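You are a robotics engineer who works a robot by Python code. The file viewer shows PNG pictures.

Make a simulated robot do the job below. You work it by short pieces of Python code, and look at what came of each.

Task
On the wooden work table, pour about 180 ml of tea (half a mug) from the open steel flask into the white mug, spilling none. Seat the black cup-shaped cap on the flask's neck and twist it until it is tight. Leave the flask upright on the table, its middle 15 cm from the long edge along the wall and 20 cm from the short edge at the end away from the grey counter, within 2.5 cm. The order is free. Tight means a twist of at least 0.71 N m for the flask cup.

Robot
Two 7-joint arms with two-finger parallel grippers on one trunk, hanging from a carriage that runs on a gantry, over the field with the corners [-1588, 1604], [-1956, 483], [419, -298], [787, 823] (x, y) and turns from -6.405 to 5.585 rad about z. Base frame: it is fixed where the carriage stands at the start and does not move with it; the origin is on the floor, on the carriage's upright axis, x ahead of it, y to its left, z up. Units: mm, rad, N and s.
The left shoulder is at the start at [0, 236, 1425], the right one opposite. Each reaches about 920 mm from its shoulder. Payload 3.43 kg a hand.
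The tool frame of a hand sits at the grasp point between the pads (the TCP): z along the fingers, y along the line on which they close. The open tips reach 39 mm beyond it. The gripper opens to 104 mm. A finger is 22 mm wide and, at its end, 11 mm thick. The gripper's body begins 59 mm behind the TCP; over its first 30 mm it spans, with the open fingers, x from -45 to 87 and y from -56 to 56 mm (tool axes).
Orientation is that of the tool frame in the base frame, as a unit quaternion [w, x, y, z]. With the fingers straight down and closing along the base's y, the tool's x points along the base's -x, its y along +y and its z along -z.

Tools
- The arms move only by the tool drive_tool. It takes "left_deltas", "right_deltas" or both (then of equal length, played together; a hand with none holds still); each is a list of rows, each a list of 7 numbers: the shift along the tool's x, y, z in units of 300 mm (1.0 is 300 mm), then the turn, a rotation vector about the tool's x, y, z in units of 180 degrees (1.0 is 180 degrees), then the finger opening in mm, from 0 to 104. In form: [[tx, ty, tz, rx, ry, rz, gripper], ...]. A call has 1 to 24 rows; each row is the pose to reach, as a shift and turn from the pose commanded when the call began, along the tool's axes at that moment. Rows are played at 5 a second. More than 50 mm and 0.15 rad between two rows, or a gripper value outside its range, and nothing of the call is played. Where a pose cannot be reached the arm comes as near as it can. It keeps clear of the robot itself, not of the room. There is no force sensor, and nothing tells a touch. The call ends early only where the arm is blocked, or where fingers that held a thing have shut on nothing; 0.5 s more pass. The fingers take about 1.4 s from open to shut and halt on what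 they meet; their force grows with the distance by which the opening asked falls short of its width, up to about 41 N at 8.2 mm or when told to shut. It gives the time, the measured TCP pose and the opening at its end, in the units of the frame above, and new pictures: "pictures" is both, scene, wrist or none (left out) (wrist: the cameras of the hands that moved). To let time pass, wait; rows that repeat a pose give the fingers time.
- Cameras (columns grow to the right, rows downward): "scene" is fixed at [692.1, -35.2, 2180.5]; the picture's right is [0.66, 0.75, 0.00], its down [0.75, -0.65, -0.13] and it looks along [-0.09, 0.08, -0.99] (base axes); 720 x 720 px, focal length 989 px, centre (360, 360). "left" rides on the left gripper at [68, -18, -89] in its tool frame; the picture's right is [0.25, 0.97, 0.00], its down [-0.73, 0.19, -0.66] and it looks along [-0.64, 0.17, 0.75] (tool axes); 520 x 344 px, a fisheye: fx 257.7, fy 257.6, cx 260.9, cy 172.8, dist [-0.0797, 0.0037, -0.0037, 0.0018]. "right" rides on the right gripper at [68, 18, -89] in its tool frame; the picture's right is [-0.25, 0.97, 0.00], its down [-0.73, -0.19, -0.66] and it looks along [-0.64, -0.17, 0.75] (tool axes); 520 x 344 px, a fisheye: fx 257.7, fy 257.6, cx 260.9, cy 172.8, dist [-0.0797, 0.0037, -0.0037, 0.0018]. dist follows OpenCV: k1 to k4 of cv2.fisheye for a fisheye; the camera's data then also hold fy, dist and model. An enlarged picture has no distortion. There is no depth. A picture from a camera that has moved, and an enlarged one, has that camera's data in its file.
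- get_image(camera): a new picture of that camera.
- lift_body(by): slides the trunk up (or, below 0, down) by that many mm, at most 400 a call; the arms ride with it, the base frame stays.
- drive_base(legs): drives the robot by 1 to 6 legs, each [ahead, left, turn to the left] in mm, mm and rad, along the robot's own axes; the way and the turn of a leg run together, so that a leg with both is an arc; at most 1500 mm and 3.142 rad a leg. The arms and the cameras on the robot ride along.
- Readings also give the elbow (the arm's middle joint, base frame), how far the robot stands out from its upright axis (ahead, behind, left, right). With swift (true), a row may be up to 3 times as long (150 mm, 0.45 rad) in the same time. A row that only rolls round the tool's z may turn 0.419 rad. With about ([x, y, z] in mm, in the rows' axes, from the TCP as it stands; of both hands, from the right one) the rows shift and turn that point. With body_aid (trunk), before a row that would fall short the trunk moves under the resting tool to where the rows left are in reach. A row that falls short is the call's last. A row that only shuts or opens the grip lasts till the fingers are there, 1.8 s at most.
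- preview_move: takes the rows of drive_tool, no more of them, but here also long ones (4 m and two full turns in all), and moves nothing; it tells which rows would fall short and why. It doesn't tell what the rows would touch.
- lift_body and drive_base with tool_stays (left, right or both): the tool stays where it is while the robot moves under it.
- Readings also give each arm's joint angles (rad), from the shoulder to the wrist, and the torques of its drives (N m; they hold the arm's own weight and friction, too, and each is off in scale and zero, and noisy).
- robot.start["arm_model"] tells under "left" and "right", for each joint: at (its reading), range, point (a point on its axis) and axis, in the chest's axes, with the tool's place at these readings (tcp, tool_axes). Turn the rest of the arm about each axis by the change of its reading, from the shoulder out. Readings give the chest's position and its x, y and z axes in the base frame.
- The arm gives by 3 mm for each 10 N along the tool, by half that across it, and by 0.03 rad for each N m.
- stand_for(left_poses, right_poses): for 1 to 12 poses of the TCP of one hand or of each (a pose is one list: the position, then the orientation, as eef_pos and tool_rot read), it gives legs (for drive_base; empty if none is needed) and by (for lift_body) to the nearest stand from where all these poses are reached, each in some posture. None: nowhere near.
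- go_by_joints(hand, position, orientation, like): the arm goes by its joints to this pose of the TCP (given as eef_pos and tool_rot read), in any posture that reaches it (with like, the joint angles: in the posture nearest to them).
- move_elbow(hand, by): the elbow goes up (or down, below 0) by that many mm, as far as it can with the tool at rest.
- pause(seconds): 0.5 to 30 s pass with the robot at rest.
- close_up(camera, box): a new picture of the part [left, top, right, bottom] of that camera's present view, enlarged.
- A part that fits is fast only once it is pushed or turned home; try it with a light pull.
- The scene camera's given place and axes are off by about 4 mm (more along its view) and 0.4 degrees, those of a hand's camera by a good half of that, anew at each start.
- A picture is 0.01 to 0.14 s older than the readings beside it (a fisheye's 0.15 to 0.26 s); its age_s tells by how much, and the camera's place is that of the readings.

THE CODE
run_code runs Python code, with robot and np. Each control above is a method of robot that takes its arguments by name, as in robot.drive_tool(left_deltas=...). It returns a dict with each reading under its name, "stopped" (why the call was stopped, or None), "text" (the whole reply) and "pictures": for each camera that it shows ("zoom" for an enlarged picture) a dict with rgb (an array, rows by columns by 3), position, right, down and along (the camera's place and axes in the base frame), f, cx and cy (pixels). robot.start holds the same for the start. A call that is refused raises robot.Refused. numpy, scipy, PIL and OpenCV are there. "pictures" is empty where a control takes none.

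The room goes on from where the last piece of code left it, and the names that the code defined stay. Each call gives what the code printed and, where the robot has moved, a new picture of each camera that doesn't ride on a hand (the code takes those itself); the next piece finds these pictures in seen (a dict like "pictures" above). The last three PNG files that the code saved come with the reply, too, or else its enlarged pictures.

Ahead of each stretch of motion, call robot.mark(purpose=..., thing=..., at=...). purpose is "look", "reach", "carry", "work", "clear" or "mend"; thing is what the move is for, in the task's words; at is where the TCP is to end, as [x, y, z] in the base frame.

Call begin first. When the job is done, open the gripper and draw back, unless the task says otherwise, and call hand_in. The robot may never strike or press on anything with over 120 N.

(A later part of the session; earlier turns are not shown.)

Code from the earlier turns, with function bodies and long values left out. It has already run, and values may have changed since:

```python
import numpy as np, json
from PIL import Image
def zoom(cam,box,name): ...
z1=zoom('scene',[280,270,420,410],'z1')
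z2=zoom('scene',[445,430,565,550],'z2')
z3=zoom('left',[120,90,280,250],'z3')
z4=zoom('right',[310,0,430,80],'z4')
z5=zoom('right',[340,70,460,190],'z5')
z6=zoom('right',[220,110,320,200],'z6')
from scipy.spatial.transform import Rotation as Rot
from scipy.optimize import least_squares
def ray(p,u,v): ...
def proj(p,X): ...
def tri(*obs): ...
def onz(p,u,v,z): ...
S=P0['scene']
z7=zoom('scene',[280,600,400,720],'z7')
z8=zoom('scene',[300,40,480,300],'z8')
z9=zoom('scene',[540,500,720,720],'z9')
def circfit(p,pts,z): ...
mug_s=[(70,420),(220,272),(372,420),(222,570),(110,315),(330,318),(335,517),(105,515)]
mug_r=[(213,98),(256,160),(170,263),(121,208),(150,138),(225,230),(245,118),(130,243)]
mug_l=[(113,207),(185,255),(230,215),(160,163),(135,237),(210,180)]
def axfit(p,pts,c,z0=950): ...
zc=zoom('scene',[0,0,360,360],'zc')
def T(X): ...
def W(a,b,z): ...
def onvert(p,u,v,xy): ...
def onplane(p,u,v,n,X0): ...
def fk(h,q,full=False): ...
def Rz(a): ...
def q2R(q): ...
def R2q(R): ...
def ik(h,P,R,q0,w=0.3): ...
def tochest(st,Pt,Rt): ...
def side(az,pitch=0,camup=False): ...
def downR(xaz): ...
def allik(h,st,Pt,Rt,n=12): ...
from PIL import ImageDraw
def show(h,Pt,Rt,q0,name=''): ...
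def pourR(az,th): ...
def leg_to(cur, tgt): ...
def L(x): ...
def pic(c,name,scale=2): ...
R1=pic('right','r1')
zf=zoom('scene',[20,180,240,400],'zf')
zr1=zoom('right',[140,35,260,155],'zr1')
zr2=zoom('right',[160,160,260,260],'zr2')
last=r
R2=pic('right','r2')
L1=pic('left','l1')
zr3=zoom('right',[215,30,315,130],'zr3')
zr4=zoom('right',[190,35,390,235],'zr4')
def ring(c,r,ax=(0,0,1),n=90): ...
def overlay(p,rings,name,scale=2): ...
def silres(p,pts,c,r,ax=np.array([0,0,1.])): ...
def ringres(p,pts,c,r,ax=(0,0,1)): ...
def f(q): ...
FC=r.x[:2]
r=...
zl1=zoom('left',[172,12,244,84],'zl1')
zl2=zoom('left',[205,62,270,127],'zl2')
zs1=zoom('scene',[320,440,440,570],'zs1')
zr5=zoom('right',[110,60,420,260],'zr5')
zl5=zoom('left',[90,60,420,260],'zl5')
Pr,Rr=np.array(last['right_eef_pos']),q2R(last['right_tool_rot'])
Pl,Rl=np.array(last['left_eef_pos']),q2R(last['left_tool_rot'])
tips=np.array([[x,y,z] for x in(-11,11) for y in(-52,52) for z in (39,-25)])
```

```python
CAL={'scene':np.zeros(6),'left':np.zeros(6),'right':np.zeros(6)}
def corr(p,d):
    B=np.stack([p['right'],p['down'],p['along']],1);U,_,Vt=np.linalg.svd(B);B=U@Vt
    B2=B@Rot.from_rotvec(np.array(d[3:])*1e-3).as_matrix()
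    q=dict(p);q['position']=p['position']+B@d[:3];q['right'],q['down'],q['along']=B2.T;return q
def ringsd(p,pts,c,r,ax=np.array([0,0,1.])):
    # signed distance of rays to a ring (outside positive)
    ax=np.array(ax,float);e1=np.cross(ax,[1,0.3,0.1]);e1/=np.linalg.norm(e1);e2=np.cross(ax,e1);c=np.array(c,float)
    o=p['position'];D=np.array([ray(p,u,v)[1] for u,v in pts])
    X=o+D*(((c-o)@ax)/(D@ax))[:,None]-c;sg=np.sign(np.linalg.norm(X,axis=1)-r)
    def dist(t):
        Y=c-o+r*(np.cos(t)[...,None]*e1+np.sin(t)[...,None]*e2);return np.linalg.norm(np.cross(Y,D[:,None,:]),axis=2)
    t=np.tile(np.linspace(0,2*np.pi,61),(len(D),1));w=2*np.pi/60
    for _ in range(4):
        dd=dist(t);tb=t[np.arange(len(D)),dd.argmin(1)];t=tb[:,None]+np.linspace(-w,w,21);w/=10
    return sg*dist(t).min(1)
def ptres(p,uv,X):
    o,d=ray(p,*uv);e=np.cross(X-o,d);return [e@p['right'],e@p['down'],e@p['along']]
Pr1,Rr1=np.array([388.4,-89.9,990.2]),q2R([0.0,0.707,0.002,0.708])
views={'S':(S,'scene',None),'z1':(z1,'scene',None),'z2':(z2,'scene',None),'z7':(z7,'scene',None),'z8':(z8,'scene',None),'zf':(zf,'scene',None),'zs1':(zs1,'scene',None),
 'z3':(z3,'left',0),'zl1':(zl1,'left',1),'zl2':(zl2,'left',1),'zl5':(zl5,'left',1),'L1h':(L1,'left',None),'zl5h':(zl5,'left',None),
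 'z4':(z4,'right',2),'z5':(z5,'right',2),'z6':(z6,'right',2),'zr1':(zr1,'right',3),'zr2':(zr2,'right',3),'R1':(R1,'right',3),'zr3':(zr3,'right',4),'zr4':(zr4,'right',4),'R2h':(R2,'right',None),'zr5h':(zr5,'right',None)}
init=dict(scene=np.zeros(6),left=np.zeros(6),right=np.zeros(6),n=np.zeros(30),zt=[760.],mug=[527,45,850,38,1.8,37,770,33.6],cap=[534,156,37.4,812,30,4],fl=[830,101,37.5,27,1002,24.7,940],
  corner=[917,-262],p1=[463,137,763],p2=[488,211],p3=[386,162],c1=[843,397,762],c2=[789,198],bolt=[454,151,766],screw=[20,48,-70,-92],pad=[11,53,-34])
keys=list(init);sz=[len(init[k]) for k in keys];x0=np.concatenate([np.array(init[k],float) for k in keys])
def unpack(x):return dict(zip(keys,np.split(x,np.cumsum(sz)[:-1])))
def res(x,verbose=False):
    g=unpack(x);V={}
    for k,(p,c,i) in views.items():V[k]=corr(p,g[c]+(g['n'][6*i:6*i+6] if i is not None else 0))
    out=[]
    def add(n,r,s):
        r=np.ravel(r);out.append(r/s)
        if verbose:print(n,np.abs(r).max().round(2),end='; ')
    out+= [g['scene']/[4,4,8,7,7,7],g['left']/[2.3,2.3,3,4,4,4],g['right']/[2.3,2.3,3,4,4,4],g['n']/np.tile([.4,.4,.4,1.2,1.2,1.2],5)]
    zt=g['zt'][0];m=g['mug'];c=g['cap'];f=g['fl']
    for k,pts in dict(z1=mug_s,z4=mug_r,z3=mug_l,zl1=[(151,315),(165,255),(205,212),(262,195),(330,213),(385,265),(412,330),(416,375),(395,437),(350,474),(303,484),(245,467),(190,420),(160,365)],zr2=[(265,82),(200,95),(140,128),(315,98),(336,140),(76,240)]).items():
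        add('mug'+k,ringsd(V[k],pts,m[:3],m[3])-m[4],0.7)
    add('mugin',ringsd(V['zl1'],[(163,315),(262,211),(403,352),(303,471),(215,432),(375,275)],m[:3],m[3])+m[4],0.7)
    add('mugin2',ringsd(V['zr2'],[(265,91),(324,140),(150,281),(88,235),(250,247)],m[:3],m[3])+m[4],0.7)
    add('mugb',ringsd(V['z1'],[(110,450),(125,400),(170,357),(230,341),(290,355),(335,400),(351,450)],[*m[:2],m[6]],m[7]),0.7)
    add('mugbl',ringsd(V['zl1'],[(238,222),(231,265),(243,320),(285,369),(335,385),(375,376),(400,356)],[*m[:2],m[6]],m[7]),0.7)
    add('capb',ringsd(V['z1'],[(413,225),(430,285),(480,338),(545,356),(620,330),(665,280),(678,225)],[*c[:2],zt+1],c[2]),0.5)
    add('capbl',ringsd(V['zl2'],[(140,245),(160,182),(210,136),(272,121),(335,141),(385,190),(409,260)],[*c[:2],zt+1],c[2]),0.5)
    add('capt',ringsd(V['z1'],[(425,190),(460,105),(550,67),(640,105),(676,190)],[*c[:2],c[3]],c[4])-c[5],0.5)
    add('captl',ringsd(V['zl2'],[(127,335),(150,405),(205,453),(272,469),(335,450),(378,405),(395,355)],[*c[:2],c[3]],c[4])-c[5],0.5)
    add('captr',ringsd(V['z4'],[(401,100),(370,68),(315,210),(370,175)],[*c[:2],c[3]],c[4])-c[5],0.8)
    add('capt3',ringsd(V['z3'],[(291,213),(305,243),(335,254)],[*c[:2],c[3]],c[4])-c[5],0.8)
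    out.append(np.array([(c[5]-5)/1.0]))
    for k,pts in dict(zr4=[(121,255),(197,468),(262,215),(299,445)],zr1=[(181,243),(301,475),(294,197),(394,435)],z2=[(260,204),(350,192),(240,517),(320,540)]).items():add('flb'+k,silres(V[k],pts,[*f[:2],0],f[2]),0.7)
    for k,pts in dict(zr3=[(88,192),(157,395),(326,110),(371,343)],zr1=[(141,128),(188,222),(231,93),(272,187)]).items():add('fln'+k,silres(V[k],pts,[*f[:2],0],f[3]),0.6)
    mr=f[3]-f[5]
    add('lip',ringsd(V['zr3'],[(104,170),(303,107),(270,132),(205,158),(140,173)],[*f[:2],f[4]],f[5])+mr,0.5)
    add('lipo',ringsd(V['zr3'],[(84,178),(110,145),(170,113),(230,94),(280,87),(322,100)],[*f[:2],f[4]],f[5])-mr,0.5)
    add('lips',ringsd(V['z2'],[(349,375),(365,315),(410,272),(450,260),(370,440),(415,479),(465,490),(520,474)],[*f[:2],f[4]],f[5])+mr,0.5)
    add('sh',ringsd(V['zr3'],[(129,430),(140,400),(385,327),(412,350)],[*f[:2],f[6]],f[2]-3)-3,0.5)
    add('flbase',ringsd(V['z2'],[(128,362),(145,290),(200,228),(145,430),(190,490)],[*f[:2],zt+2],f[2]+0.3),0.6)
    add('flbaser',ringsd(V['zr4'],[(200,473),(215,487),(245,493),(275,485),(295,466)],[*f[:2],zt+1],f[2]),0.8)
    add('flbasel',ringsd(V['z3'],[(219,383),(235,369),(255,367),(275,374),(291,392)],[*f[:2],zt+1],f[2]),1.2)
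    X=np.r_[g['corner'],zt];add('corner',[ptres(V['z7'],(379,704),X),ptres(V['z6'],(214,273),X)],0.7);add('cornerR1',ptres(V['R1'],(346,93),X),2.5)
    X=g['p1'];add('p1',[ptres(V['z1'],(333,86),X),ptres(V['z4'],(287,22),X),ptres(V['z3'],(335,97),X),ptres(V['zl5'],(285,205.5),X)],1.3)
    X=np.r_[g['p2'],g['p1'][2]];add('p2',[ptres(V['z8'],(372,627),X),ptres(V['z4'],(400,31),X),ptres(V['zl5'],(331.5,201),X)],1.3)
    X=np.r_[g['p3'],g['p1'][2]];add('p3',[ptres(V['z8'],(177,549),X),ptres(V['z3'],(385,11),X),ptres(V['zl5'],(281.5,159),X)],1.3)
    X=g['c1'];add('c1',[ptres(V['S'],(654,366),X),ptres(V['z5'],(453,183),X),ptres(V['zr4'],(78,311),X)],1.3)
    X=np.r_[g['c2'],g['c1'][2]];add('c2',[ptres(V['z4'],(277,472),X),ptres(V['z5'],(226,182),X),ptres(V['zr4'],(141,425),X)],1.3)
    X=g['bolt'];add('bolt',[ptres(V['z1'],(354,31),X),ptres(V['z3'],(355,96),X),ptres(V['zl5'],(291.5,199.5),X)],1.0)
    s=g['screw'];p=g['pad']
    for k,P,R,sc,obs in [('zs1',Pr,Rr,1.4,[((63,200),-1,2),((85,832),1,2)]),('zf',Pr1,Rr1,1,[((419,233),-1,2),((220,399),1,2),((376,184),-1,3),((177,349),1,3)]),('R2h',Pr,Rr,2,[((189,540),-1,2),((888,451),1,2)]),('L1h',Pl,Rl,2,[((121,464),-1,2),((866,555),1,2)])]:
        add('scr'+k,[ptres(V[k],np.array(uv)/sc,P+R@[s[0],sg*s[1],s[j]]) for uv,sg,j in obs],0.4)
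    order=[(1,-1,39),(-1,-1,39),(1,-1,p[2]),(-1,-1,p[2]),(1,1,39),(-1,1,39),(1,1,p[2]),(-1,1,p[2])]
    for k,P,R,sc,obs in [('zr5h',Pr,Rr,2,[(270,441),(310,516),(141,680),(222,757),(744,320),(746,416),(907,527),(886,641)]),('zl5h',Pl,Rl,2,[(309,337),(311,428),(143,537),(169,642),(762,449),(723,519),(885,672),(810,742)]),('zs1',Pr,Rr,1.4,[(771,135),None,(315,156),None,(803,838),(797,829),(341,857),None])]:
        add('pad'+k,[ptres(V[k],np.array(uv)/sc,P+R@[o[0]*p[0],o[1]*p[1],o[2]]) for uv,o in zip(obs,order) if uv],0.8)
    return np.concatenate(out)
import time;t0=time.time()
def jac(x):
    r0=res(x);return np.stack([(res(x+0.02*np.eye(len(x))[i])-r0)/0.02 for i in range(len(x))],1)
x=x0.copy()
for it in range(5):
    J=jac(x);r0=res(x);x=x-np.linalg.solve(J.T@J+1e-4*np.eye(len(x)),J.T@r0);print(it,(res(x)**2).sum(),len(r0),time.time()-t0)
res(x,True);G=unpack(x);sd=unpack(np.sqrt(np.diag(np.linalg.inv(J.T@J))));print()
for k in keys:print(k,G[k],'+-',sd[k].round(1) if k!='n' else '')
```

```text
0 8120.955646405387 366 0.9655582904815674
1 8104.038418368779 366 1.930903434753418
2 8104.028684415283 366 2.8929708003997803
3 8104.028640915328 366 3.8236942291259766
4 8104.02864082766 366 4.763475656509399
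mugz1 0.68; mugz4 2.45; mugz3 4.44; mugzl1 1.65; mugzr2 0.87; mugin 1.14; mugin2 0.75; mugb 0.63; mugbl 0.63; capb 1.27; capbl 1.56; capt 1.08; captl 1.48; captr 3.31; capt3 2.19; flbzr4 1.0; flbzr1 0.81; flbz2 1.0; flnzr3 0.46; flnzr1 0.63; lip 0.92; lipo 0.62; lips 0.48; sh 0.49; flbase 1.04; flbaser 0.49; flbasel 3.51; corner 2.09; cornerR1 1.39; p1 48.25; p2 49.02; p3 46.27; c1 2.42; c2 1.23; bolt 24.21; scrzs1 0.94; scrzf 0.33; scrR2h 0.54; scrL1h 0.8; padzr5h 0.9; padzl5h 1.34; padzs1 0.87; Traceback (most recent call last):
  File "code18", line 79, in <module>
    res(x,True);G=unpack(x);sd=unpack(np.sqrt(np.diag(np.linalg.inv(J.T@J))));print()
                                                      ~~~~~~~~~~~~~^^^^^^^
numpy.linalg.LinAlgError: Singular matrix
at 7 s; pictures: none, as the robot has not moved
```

```python
_ptres=ptres
fix={(285,205.5):(281.5,159),(331.5,201):(285,205.5),(281.5,159):(332.5,153.5),(291.5,199.5):(289.5,166)}
def ptres(p,uv,X):
    if isinstance(uv,tuple):uv=fix.get(uv,uv)
    return _ptres(p,uv,X)
x=x0.copy()
for it in range(5):
    J=jac(x);r0=res(x);x=x-np.linalg.solve(J.T@J+1e-4*np.eye(len(x)),J.T@r0);print(it,(res(x)**2).sum(),len(r0))
res(x,True);G=unpack(x);sd=unpack(np.sqrt(np.diag(np.linalg.inv(J.T@J+1e-4*np.eye(len(x))))));print()
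for k in keys:print(k,G[k],'+-',sd[k].round(1) if k!='n' else '')
```

```text
0 146.81627917888918 366
1 133.8132615917068 366
2 133.81063294512663 366
3 133.81062465887746 366
4 133.8106062934284 366
mugz1 1.22; mugz4 2.12; mugz3 1.86; mugzl1 0.81; mugzr2 0.62; mugin 0.65; mugin2 0.94; mugb 0.61; mugbl 0.42; capb 0.6; capbl 0.78; capt 0.12; captl 0.57; captr 1.32; capt3 1.2; flbzr4 1.2; flbzr1 0.71; flbz2 0.53; flnzr3 0.44; flnzr1 0.62; lip 0.79; lipo 0.64; lips 0.79; sh 0.35; flbase 0.26; flbaser 0.62; flbasel 0.88; corner 0.5; cornerR1 2.07; p1 1.34; p2 0.86; p3 0.71; c1 1.25; c2 0.99; bolt 0.21; scrzs1 0.26; scrzf 0.27; scrR2h 0.16; scrL1h 0.35; padzr5h 0.66; padzl5h 0.68; padzs1 1.04; 
scene [-1.431 -1.256  1.779 -3.944  4.723 -2.085] +- [1.7 1.5 1.4 1.2 1.4 0.8]
left [ 0.117  0.638  1.884 -0.769  5.393  0.753] +- [0.3 0.4 0.6 1.6 1.5 1.9]
right [-1.453  1.714 -5.231 -3.119 -4.544  2.597] +- [0.3 0.4 0.6 1.4 1.2 1.2]
n [-0.264  0.136 -0.198 -0.646 -1.061 -0.32   0.533 -0.142 -0.155  0.377  2.121  0.652  0.05  -0.171  0.08  -0.326 -0.408 -0.599  0.084 -0.094 -0.1
  0.516  0.599  1.279 -0.319  0.162  0.113 -0.411 -0.692 -0.694] +- 
zt [752.925] +- [1.]
mug [529.879  46.648 843.226  38.003   1.859  37.    758.122  33.98 ] +- [  0.4   0.3   0.8   0.1   0.1 100.    2.4   0.4]
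cap [536.792 157.853  37.495 808.027  29.404   4.922] +- [0.4 0.4 0.2 1.1 1.  1. ]
fl [ 829.896  104.627   38.031   27.244 1003.45    25.002  941.467] +- [0.4 0.4 0.2 0.2 0.6 0.2 0.8]
corner [ 924.853 -262.437] +- [0.9 0.8]
p1 [466.649 139.067 753.936] +- [0.8 0.8 1.8]
p2 [491.917 214.159] +- [0.9 1.1]
p3 [391.77  163.403] +- [0.9 0.9]
c1 [850.187 399.946 757.247] +- [1.1 1.8 2. ]
c2 [792.222 189.249] +- [1.2 1.6]
bolt [459.254 153.369 756.152] +- [0.8 0.8 2.1]
screw [ 24.476  47.018 -68.347 -92.794] +- [0.5 0.2 0.4 0.6]
pad [ 10.813  53.238 -30.129] +- [0.2 0.3 0.4]
at 7 s; pictures: none, as the robot has not moved
```

```python
ptres=_ptres
for c in CAL:CAL[c]=G[c]
cs=lambda p:corr(p,CAL['scene']);cl=lambda p:corr(p,CAL['left']);cr=lambda p:corr(p,CAL['right'])
ZT=753.
C1=onz(cs(z7),379,704,ZT); C2=onz(cs(zc),207,263,ZT); E1=onz(cs(z9),720,167,ZT)
eL=(E1-C1);eL/=np.linalg.norm(eL); eS=(C2-C1);print(np.linalg.norm(eS));eS/=np.linalg.norm(eS);print(C1,eL@eS)
TH=(np.arctan2(eL[1],eL[0])+np.arctan2(eS[1],eS[0])-np.pi/2)/2;RT=Rz(TH);eL=RT[:,0];eS=RT[:,1];print(np.degrees(TH))
FL=np.r_[G['fl'][:2],ZT];MUG=np.r_[G['mug'][:2],845.1];CAP=np.r_[G['cap'][:2],ZT];TGT=W(200,150,ZT)
print(T(FL),T(MUG),T(CAP),TGT)
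zq=zoom('scene',[490,462,550,522],'zq')
a=zq['rgb'].astype(float);Image.fromarray(np.clip(255*(a/90)**0.7,0,255).astype(np.uint8)).save('zq.png')
print('liquid',axfit(cs(z2),[(452,262),(478,300),(493,345),(493,390),(480,435),(450,474)],FL[:2]))
print('neck inner bottom',axfit(cs(z2),[(523,405),(505,440),(470,470),(430,482)],FL[:2]))
def retained(th,rb=33.,rn=22.8,z0=6,z1=187,H=252):
    t=np.radians(th);z=np.arange(z0+.25,H,.5);r=np.where(z<z1,rb,rn)
    d=np.clip((H-z)/np.tan(t)+(r-rn),0,2*r);h=r-d
    return (r*r*np.arccos(h/r)-h*np.sqrt(r*r-h*h)).sum()*.5/1000
print([(t,round(retained(t))) for t in range(70,93,1)])
```

```text
917.4099585309792
[ 925.267 -262.09   753.   ] -0.0006901063632027308
71.96043219709331
[319.157 204.246 753.   ] [171.12 471.56 845.1 ] [278.999 499.424 753.   ] [844.575 -25.47  753.   ]
zq (720, 720, 3) {'position': array([ 692.1,  -35.2, 2180.5]), 'right': array([0.658, 0.753, 0.   ]), 'down': array([ 0.747, -0.653, -0.125]), 'along': array([-0.094,  0.083, -0.992]), 'f': 11869.1, 'cx': -1560.0, 'cy': -1224.0, 'age_s': 0.103}
liquid (array([845.43 ,  33.212]), np.float64(0.3215954715445335))
neck inner bottom (array([945.339,  22.66 ]), np.float64(0.036772064820826955))
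[(70, 581), (71, 570), (72, 557), (73, 542), (74, 526), (75, 507), (76, 486), (77, 462), (78, 433), (79, 403), (80, 371), (81, 338), (82, 305), (83, 271), (84, 238), (85, 205), (86, 173), (87, 143), (88, 113), (89, 86), (90, 61), (91, 39), (92, 21)]
at 7 s; pictures: zq.png
```

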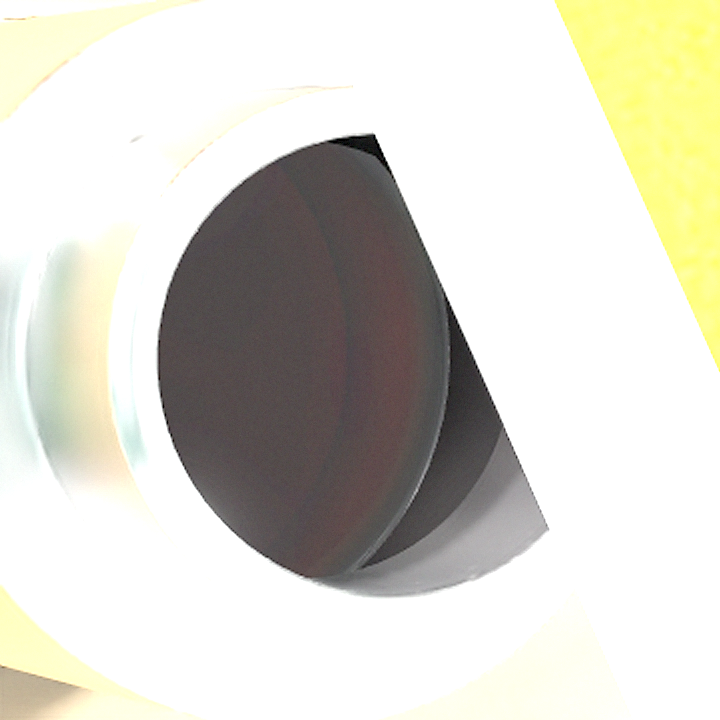

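```python
from scipy.spatial.transform import Slerp
def meas(h,r=None):
    r=r or last;return np.array(r[h+'_eef_pos'],float),q2R(r[h+'_tool_rot'])
CMD={h:meas(h) for h in('left','right')}
def rows(h,poses):
    P0,R0=CMD[h]
    return [L([*(R0.T@(P-P0)/300),*(Rot.from_matrix(R0.T@R).as_rotvec()/np.pi),g]) for P,R,g in poses]
def steps(h,poses):
    P0,R0=CMD[h];o=[]
    for P,R,g in poses:
        o.append((round(float(np.linalg.norm(P-P0))),round(float(Rot.from_matrix(R0.T@R).magnitude()),3)));P0,R0=P,R
    return o
LOG=[]
def go(left=None,right=None,quiet=False,**kw):
    global last
    a={}
    if left:a['left_deltas']=rows('left',left)
    if right:a['right_deltas']=rows('right',right)
    r=robot.drive_tool(**a,**kw);last=r;LOG.append(r)
    for h,ps in(('left',left),('right',right)):
        if ps:
            CMD[h]=(ps[-1][0].copy(),ps[-1][1].copy());P,R=meas(h)
            if not quiet:print(h,'t',r['time'],'T',T(P).round(1),'err',(P-CMD[h][0]).round(1),Rot.from_matrix(R@CMD[h][1].T).as_rotvec().round(3),'gap',r[h+'_finger_gap'],'\n q',r[h+'_joint angles'],'\n tau',r[h+'_joint torques'],'elbow',T(r[h+'_elbow']).round(0))
    if r['stopped'] or 'short' in r['text']:print('!!',r['text'])
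    return r
def prev(left=None,right=None):
    a={}
    if left:a['left_deltas']=rows('left',left)
    if right:a['right_deltas']=rows('right',right)
    t=robot.preview_move(**a)['text'];print(t);return t
ease=lambda s:(lambda u:u*u*(3-2*u))(np.clip(s,0,1))
def bez(pts,s):
    pts=[np.array(p,float) for p in pts]
    while len(pts)>1:pts=[a+(b-a)*s for a,b in zip(pts,pts[1:])]
    return pts[0]
def slerp(Ra,Rb,s):return Ra@Rot.from_rotvec(s*Rot.from_matrix(Ra.T@Rb).as_rotvec()).as_matrix()
Rg=RT@side(-20,0,True);Pg=FL+[0,0,105]-8*Rg[:,2]
P0,R0=CMD['right'];n=9
path=[(bez([P0,Pg-80*Rg[:,2]+[0,0,15],Pg],ease((i+1)/n)),slerp(R0,Rg,ease((i+1)/n)),104) for i in range(n)]
print(steps('right',path));prev(right=path)
robot.mark(purpose='reach',thing='steel flask',at=L(Pg))
go(right=path+[(Pg,Rg,0)])
zs2=zoom('scene',[400,420,560,580],'zs2');R3=pic('right','r3')
```

```text
[(10, 0.001), (25, 0.001), (33, 0.002), (36, 0.002), (34, 0.002), (29, 0.002), (23, 0.002), (15, 0.001), (6, 0.001)]
every row is in reach
right t 10.3 T [314.1 205.8 856.6] err [ 1.9  2.  -1.4] [ 0.003 -0.003  0.002] gap 72.9 
 q [-0.422, 0.028, 0.312, 0.557, 0.361, 0.904, 2.447] 
 tau [-1.93, 12.48, 11.26, 8.66, 0.07, 1.33, 0.16] elbow [-159.  261. 1122.]
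zs2 (720, 720, 3) {'position': array([ 692.1,  -35.2, 2180.5]), 'right': array([0.658, 0.753, 0.   ]), 'down': array([ 0.747, -0.653, -0.125]), 'along': array([-0.094,  0.083, -0.992]), 'f': 4450.9, 'cx': -180.0, 'cy': -270.0, 'age_s': 0.097}
at 10 s; pictures: scene, zs2.png, r3.png
```

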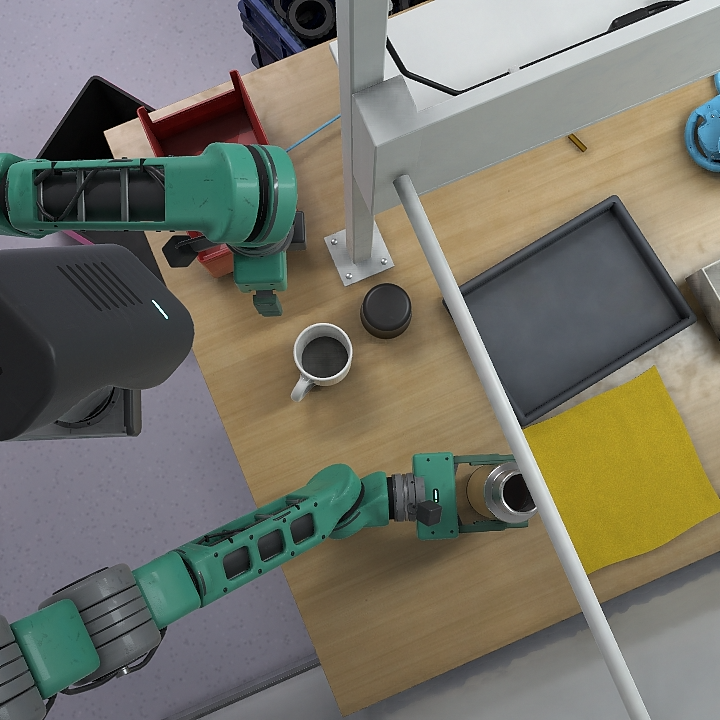

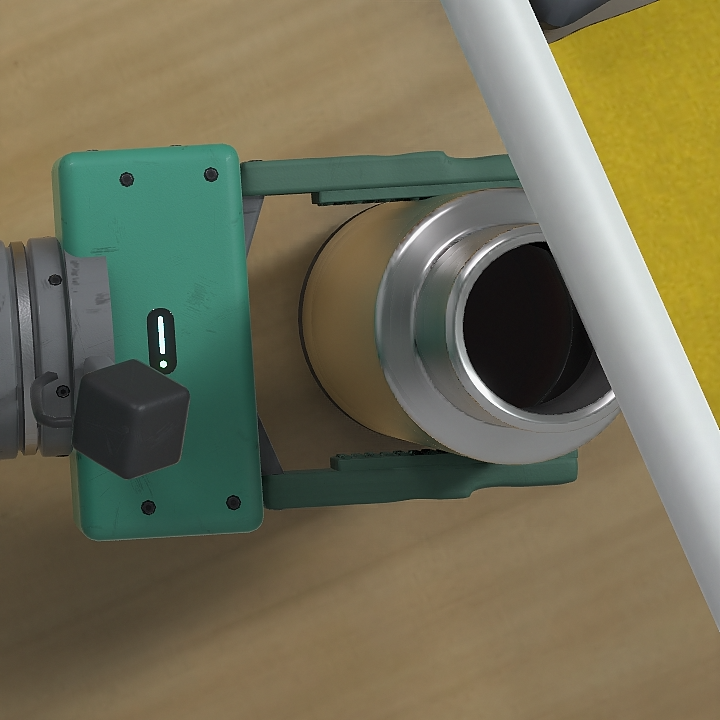

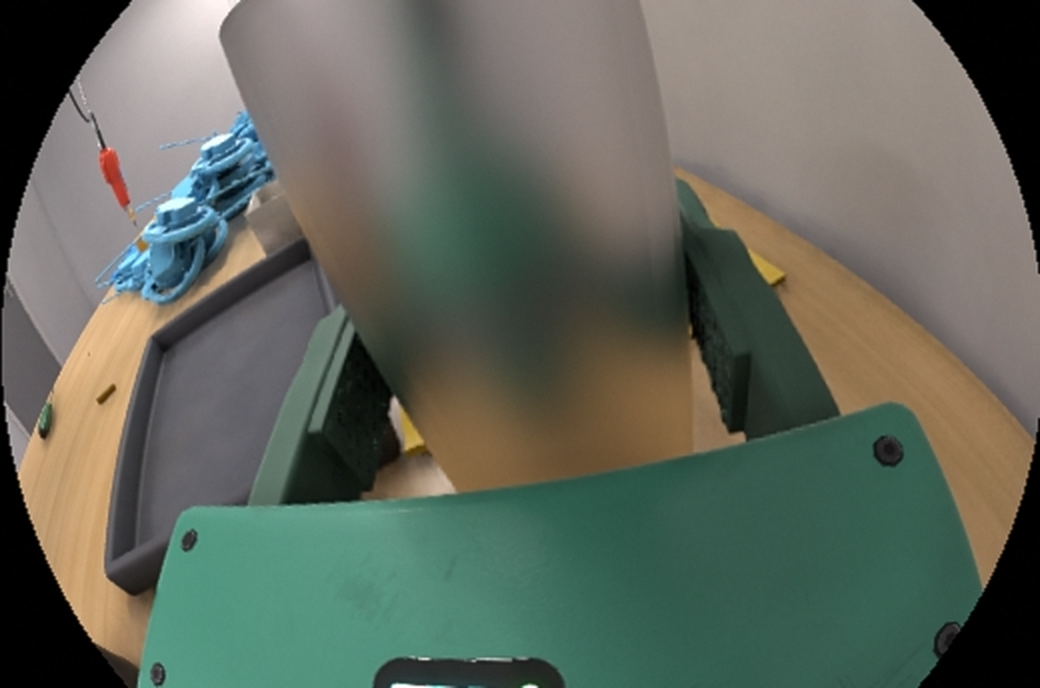

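```python
c,e=circfit(cs(zs2),[(464,325),(478,277),(510,250),(540,241),(478,370),(510,403),(552,415),(590,405)],1003.5);print(c,e,FL)
Pm,Rm=meas('right');FL2=np.r_[c[:2],ZT]
fb=Rm.T@(FL2-Pm);fa=Rm.T@np.array([0,0,1.]);print('flask base in tool',fb,'axis',fa)
PG_meas,RG_meas=Pm,Rm
OFF={'right':Pm-CMD['right'][0]}
H=252.5
def pour_pose(th,lipz,back=9):
    t=np.radians(th);R=RT@Rot.from_rotvec([-t,0,0]).as_matrix()@Rz(np.radians(20))@RT.T@RG_meas
    ax=R@fa;lip=MUG-back*eS;lip[2]=lipz
    dn=-(np.array([0,0,1.])-ax[2]*ax);dn/=np.linalg.norm(dn)
    base=lip-22.8*dn-H*ax
    return base-R@fb,R
def clearance(P,R):
    b=P+R@fb;ax=R@fa
    X=np.vstack([ring(b+s*ax,38 if s<192 else 27.2,ax,36) for s in np.r_[np.linspace(0,191,30),np.linspace(193,H,15)]])
    rr=np.linalg.norm(X[:,:2]-MUG[:2],axis=1)
    d=np.hypot(np.maximum(rr-40,0),np.maximum(X[:,2]-MUG[2],0))
    return round(float(d.min())),round(float(X[:,2].min()-ZT)),round(float(np.degrees(np.arccos(ax[2]))),1)
P1,R1_=pour_pose(70,897);print(T(P1))
P0,R0=CMD['right'];n=18
path=[]
for i in range(n):
    s=(i+1)/n
    path.append((bez([P0,P0+[0,0,60],P0+(P1-P0)*0.35+[0,0,35],P1+[0,0,30],P1],s*0.35+0.65*ease(s)),slerp(R0,R1_,ease((s-0.12)/0.88)),0))
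print(steps('right',path));print([clearance(P,R) for P,R,g in path]);t=prev(right=path)
if t=='every row is in reach' and min(clearance(P,R)[0] for P,R,g in path)>15:
    robot.mark(purpose='carry',thing='steel flask',at=L(P1))
    go(right=path);print(clearance(*meas('right')))
    zs3=zoom('scene',[260,300,460,540],'zs3');zl3=zoom('left',[130,2,240,112],'zl3')
```

```text
[829.984 104.337  22.584] 0.34913679251828 [829.896 104.627 753.   ]
flask base in tool [-103.621   -0.109    4.621] axis [1.    0.001 0.004]
[166.04  314.822 867.553]
[(6, 0.0), (7, 0.0), (8, 0.01), (9, 0.037), (10, 0.06), (12, 0.08), (15, 0.095), (17, 0.107), (19, 0.115), (20, 0.119), (20, 0.119), (18, 0.116), (16, 0.109), (13, 0.097), (9, 0.082), (6, 0.064), (4, 0.041), (3, 0.015)]
[(225, 7, 0.3), (224, 14, 0.3), (222, 22, 0.6), (218, 27, 2.6), (212, 31, 5.9), (204, 34, 10.3), (192, 35, 15.6), (177, 35, 21.6), (159, 36, 27.9), (138, 37, 34.6), (117, 38, 41.2), (96, 40, 47.6), (77, 42, 53.6), (60, 44, 58.9), (47, 45, 63.5), (37, 46, 67.0), (30, 45, 69.2), (27, 43, 70.0)]
every row is in reach
right t 14.4 T [166.9 314.2 866.1] err [ 0.9  0.6 -1.5] [0.004 0.002 0.001] gap 72.9 
 q [-0.628, -0.606, 0.552, 0.97, 0.197, 0.812, 1.389] 
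 tau [-1.99, 5.35, 11.24, 11.92, -0.05, 2.35, 0.08] elbow [-314.  242. 1127.]
(27, 42, 69.8)
zs3 (720, 720, 3) {'position': array([ 692.1,  -35.2, 2180.5]), 'right': array([0.658, 0.753, 0.   ]), 'down': array([ 0.747, -0.653, -0.125]), 'along': array([-0.094,  0.083, -0.992]), 'f': 2967.3, 'cx': 360.0, 'cy': 180.0, 'age_s': 0.065}
zl3 (520, 520, 3) {'position': array([ 415.6,  -10.3, 1231.9]), 'right': array([-0.911,  0.412, -0.   ]), 'down': array([0.311, 0.687, 0.657]), 'along': array([ 0.271,  0.598, -0.754]), 'f': 703.8, 'cx': 553.6, 'cy': 690.4, 'age_s': 0.249}
at 14 s; pictures: scene, zs3.png, zl3.png
```

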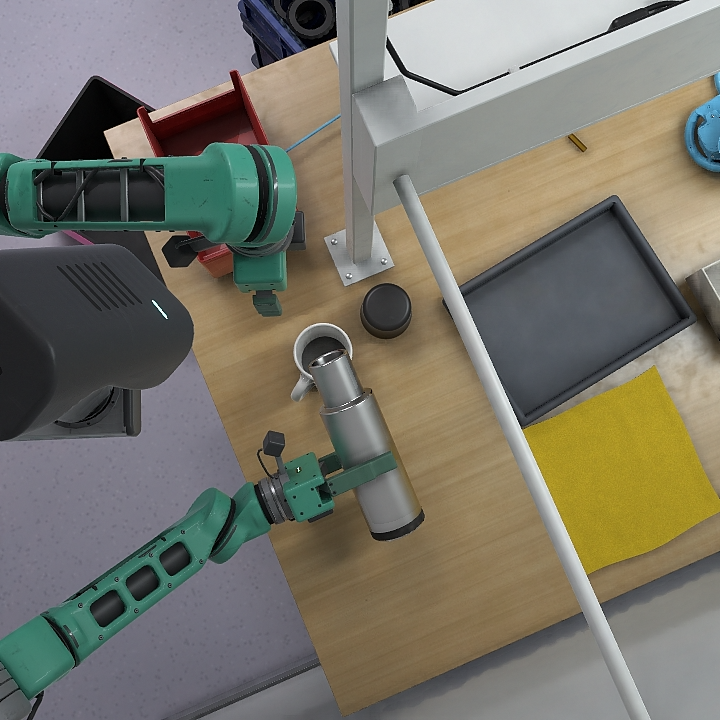

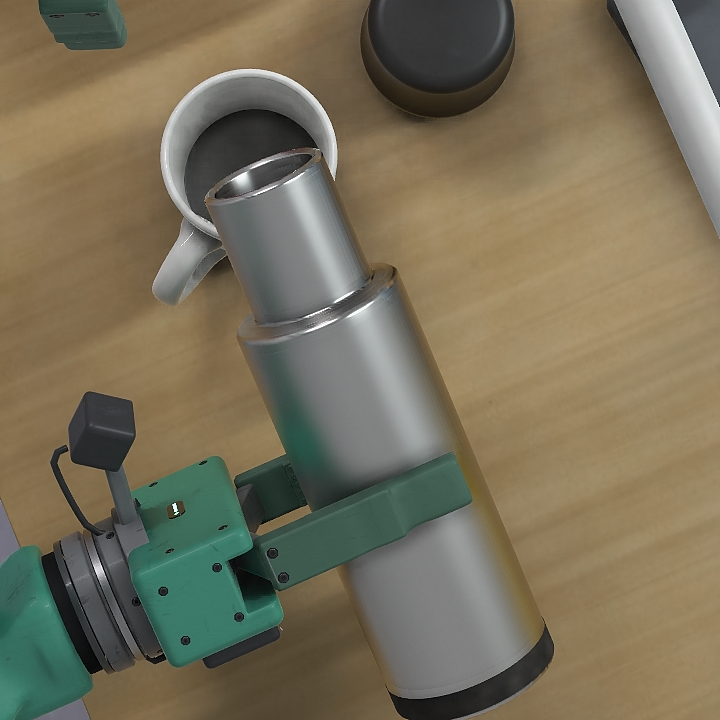

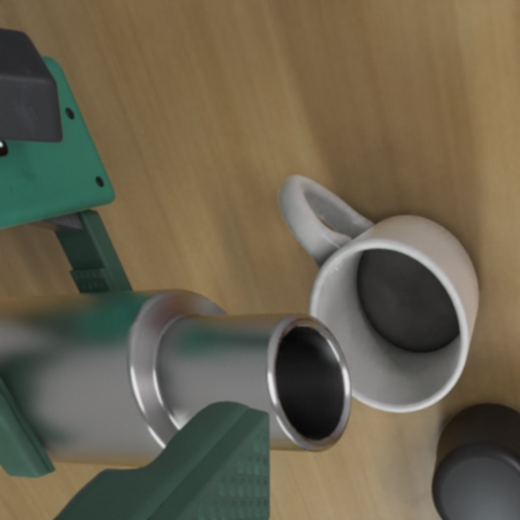

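```python
def flask_rings():
    P,R=meas('right');b=P+R@fb;ax=R@fa
    return [ring(b+(H-2)*ax,22.8,ax),ring(b+189*ax,38,ax),ring(b+2*ax,38,ax),ring(MUG-[0,0,2],36.1)]
overlay(cs(zs3),flask_rings(),'o1',1.4);overlay(cl(zl3),flask_rings(),'o2',2)
```

```text
at 14 s; pictures: o1.png, o2.png
```

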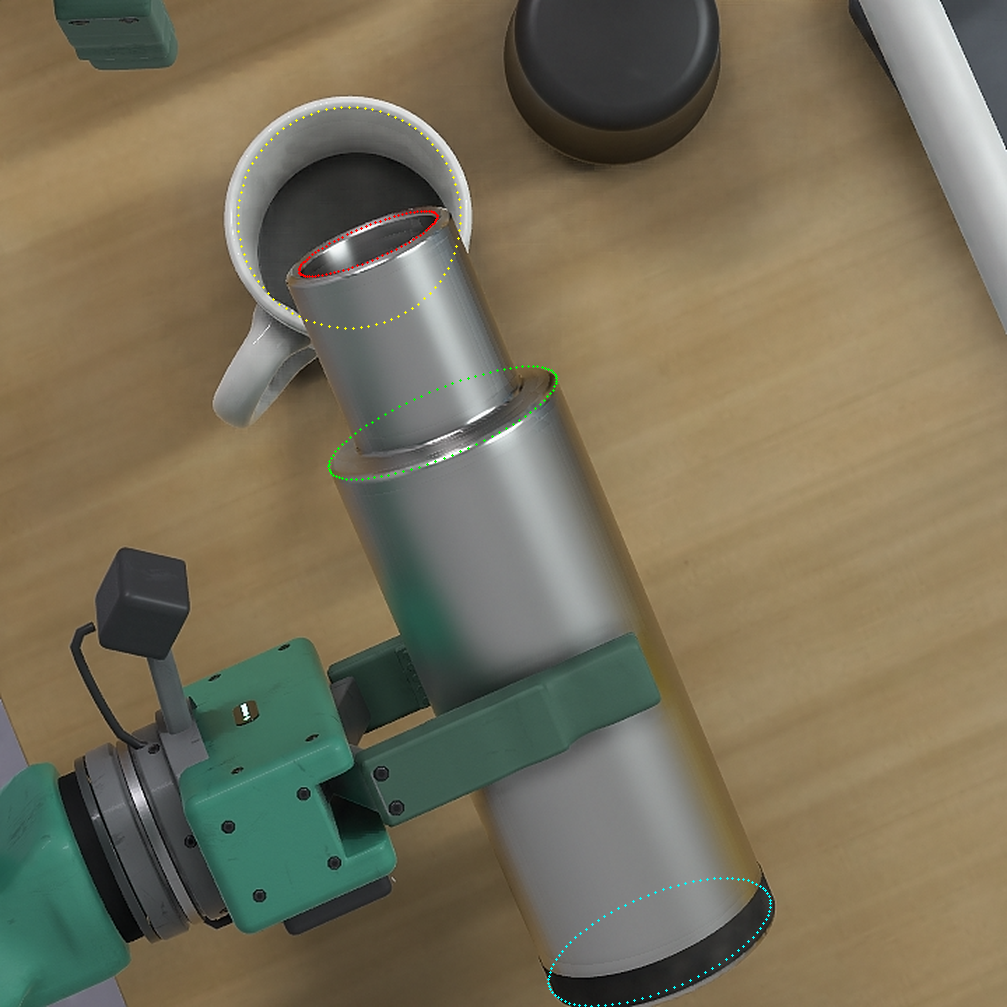

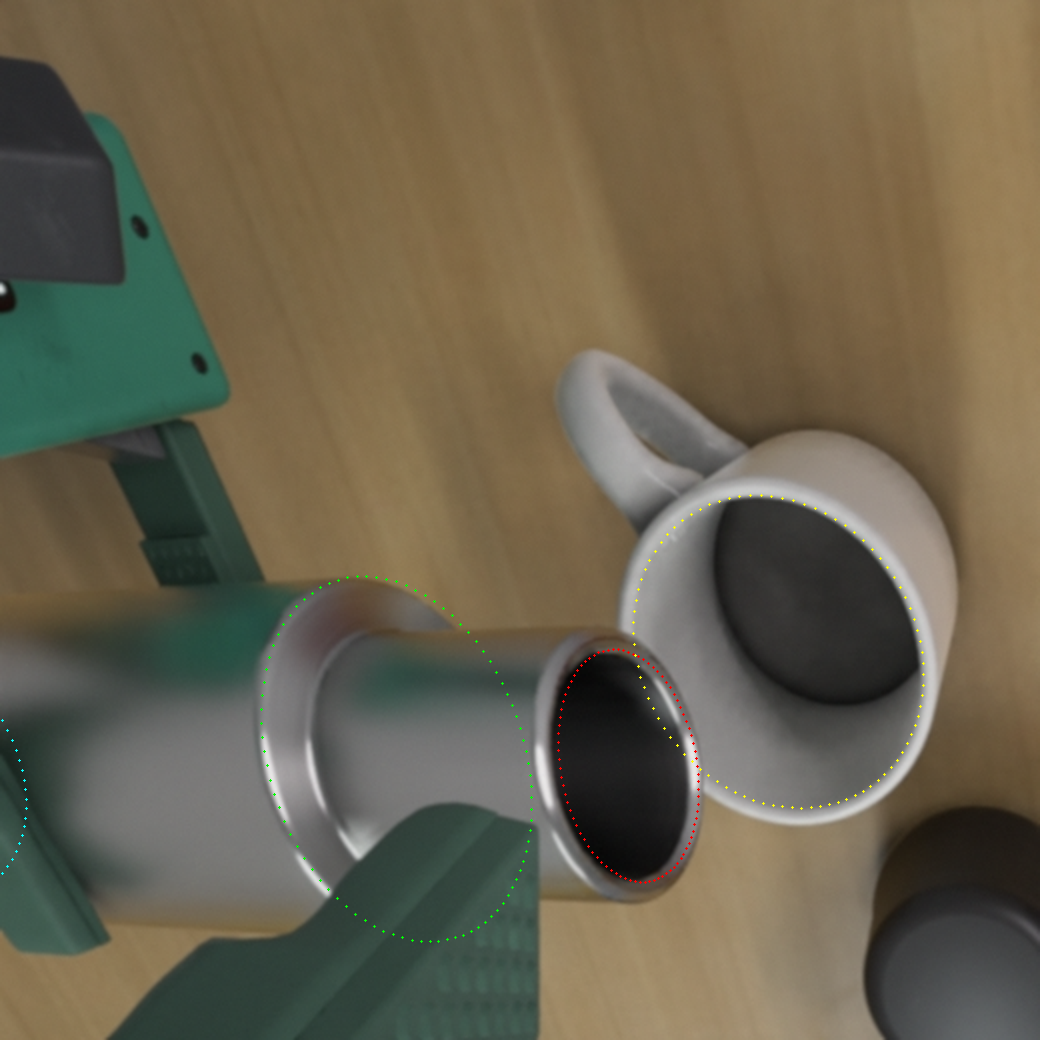

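```python
def lipz(th):return float(np.interp(th,[70,76,80,88,95],[897,876,867,862,860]))
TILT=70
def tilt(to,n):
    global TILT
    path=[(*pour_pose(t,lipz(t)),0) for t in np.linspace(TILT,to,n+1)[1:]]
    assert min(clearance(P,R)[0] for P,R,g in path)>=8
    robot.mark(purpose='work',thing='steel flask',at=L(path[-1][0]))
    go(right=path);TILT=to;print(clearance(*meas('right')))
def look_mug(tag=''):
    global zm_l,zm_s
    zm_l=robot.close_up(camera='left',box=[165,10,245,90])['pictures']['zoom']
    zm_s=robot.close_up(camera='scene',box=[275,305,375,405])['pictures']['zoom']
    overlay(cl(zm_l),[],'ml'+tag,1.6);overlay(cs(zm_s),[],'ms'+tag,1)
tilt(82,14);look_mug()
```

```text
right t 17.8 T [165.6 311.1 866.5] err [ 0.6 -0.7 -1.2] [ 0.002  0.004 -0.   ] gap 72.9 
 q [-0.618, -0.613, 0.557, 0.972, 0.187, 0.806, 1.192] 
 tau [-1.58, 6.23, 11.5, 11.7, -0.03, 2.59, 0.11] elbow [-316.  242. 1126.]
(11, 61, 81.8)
at 18 s; pictures: scene, ml.png, ms.png
```

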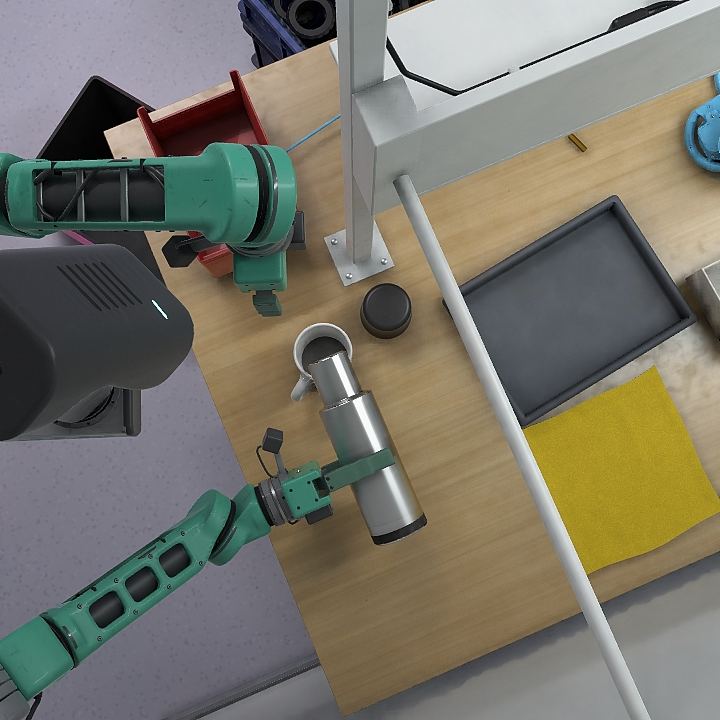

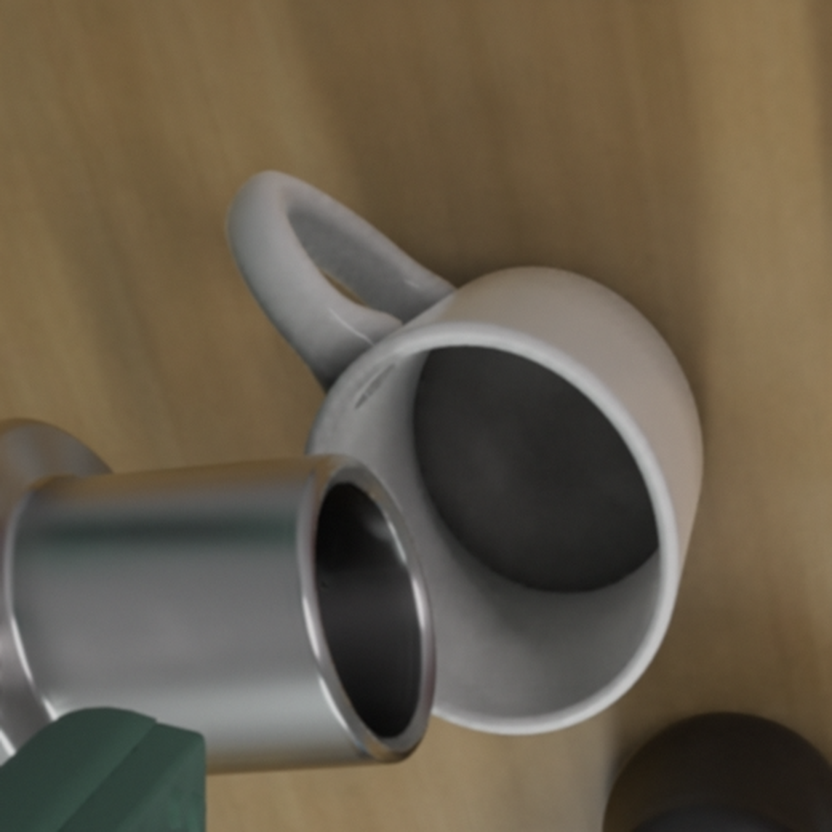

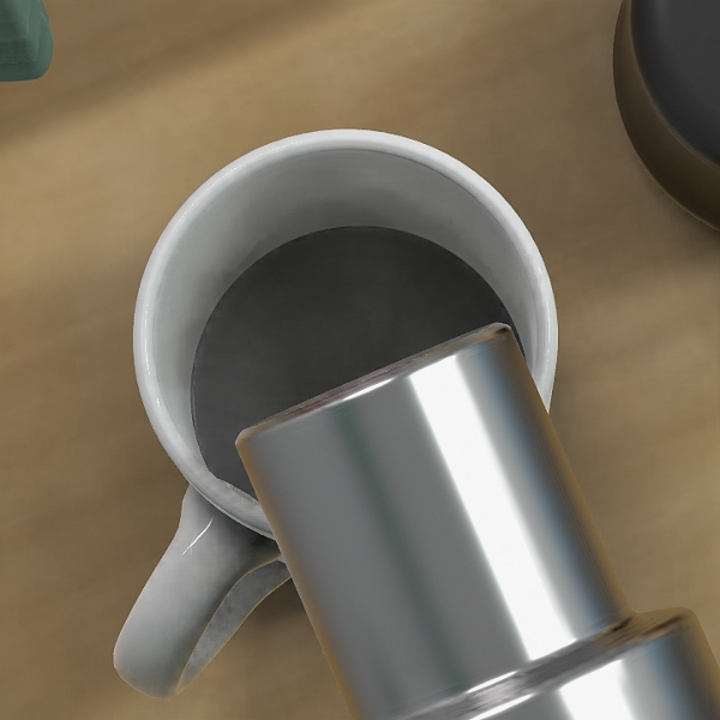

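```python
zm_l0,zm_s0=zm_l,zm_s
tilt(85.5,9);look_mug()
```

```text
right t 20.6 T [164.7 311.8 873.6] err [ 0.1 -1.4 -1.1] [ 0.004 -0.    -0.001] gap 72.9 
 q [-0.625, -0.639, 0.572, 0.997, 0.206, 0.796, 1.114] 
 tau [-1.54, 6.25, 10.99, 12.4, -0.16, 2.35, 0.28] elbow [-318.  241. 1131.]
(11, 75, 85.4)
at 21 s; pictures: scene, ml.png, ms.png
```

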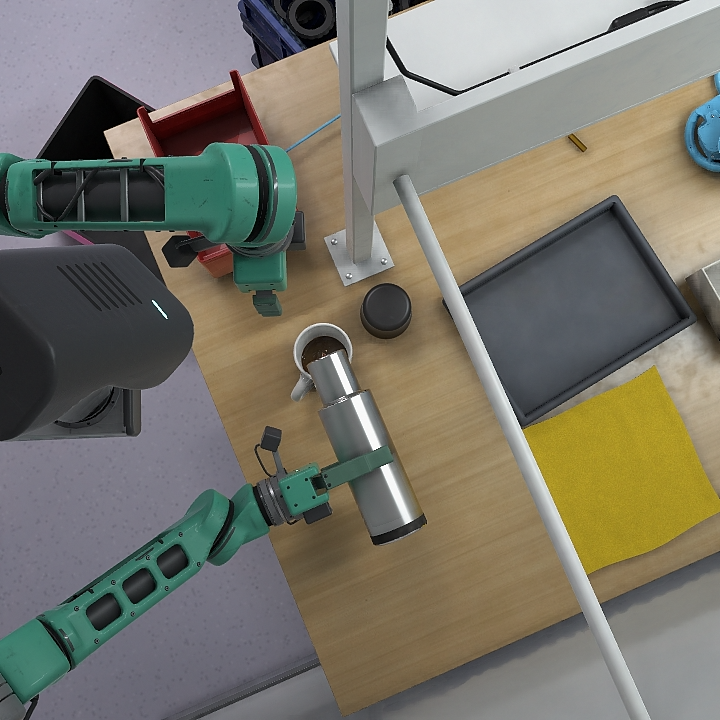

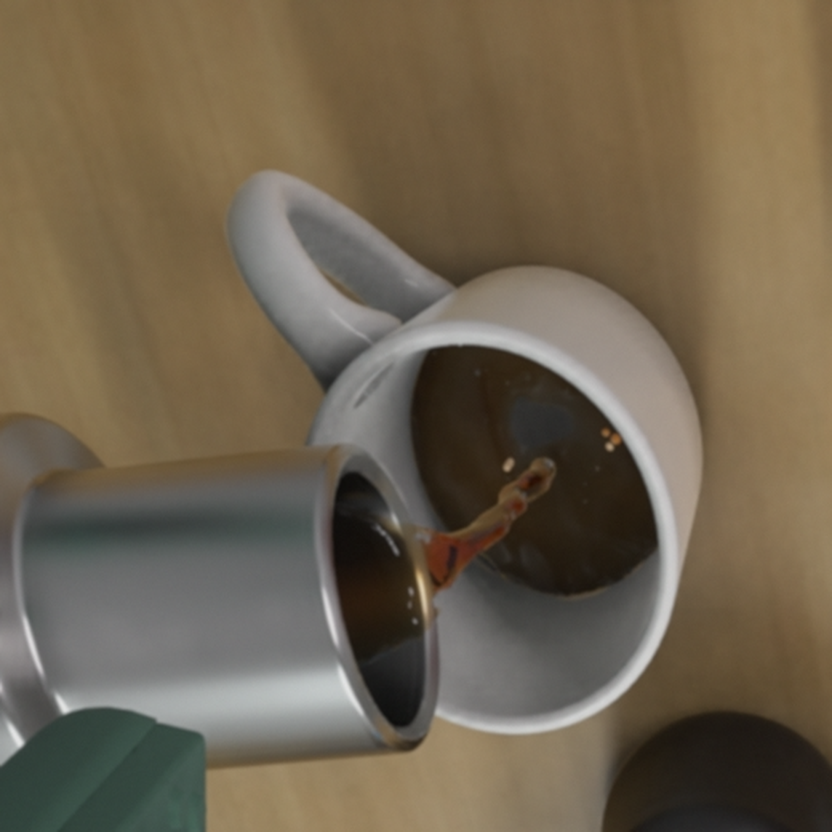

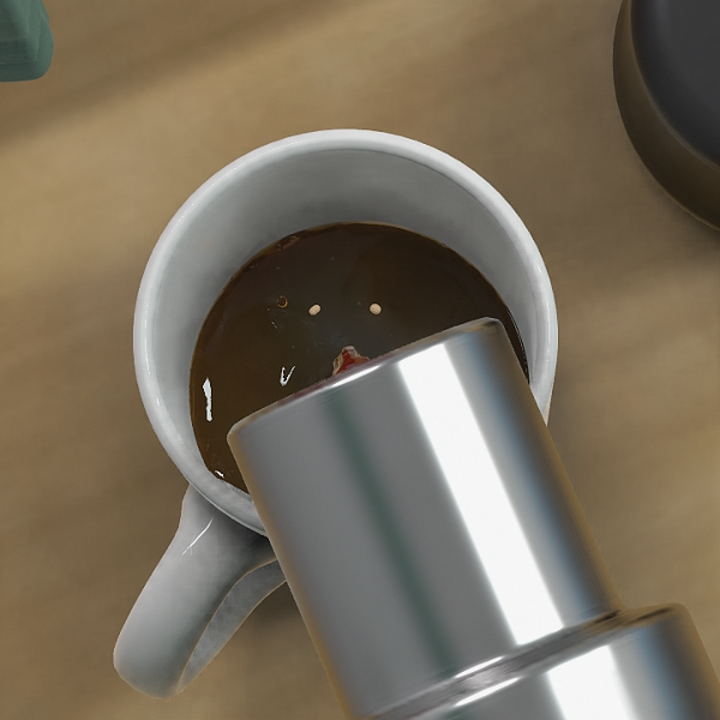

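```python
from scipy.ndimage import map_coordinates,gaussian_filter1d
def mug_r_at(z):return 34+(z-758)/85*2.1
def vol(z):return np.pi*((34+mug_r_at(z))/2)**2*(z-758)/1000
def level(p,azs):
    img=p['rgb'][:,:,2].astype(float);zs=np.arange(745,838,0.25);out=[]
    for az in np.radians(azs):
        d=np.cos(az)*eL+np.sin(az)*eS
        X=np.r_[MUG[:2],0]+np.outer(mug_r_at(zs),d)+np.outer(zs,[0,0,1]);uv=proj(p,X)
        v=map_coordinates(img,[uv[:,1],uv[:,0]],order=1);g=gaussian_filter1d(np.log(v+25),4,order=1)
        out.append(zs[g.argmax()])
    return np.array(out)
AZL=np.arange(-30,31,7.5);AZS=np.arange(50,131,10)
print(level(cl(zm_l0),AZL),level(cs(zm_s0),AZS))
print(level(cl(zm_l),AZL),level(cs(zm_s),AZS))
look_mug();a,b=level(cl(zm_l),AZL),level(cs(zm_s),AZS);print(a,b,vol(np.median(a)),vol(np.median(b)))
```

```text
[757.75 757.5  756.75 757.   756.5  756.75 756.75 755.   755.5 ] [756.   756.75 756.75 757.   757.25 757.75 758.25 758.5  759.25]
[757.75 757.5  758.   758.25 757.25 756.25 755.75 755.   750.5 ] [758.75 759.25 760.25 762.5  763.75 764.5  764.75 763.   762.5 ]
[768.   767.25 767.25 766.5  766.25 765.75 766.25 765.5  763.25] [766.5  768.25 766.5  768.   768.5  767.   767.5  769.   770.5 ] 30.14125102927073 36.58118425021971
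at 23 s; pictures: ml.png, ms.png
```

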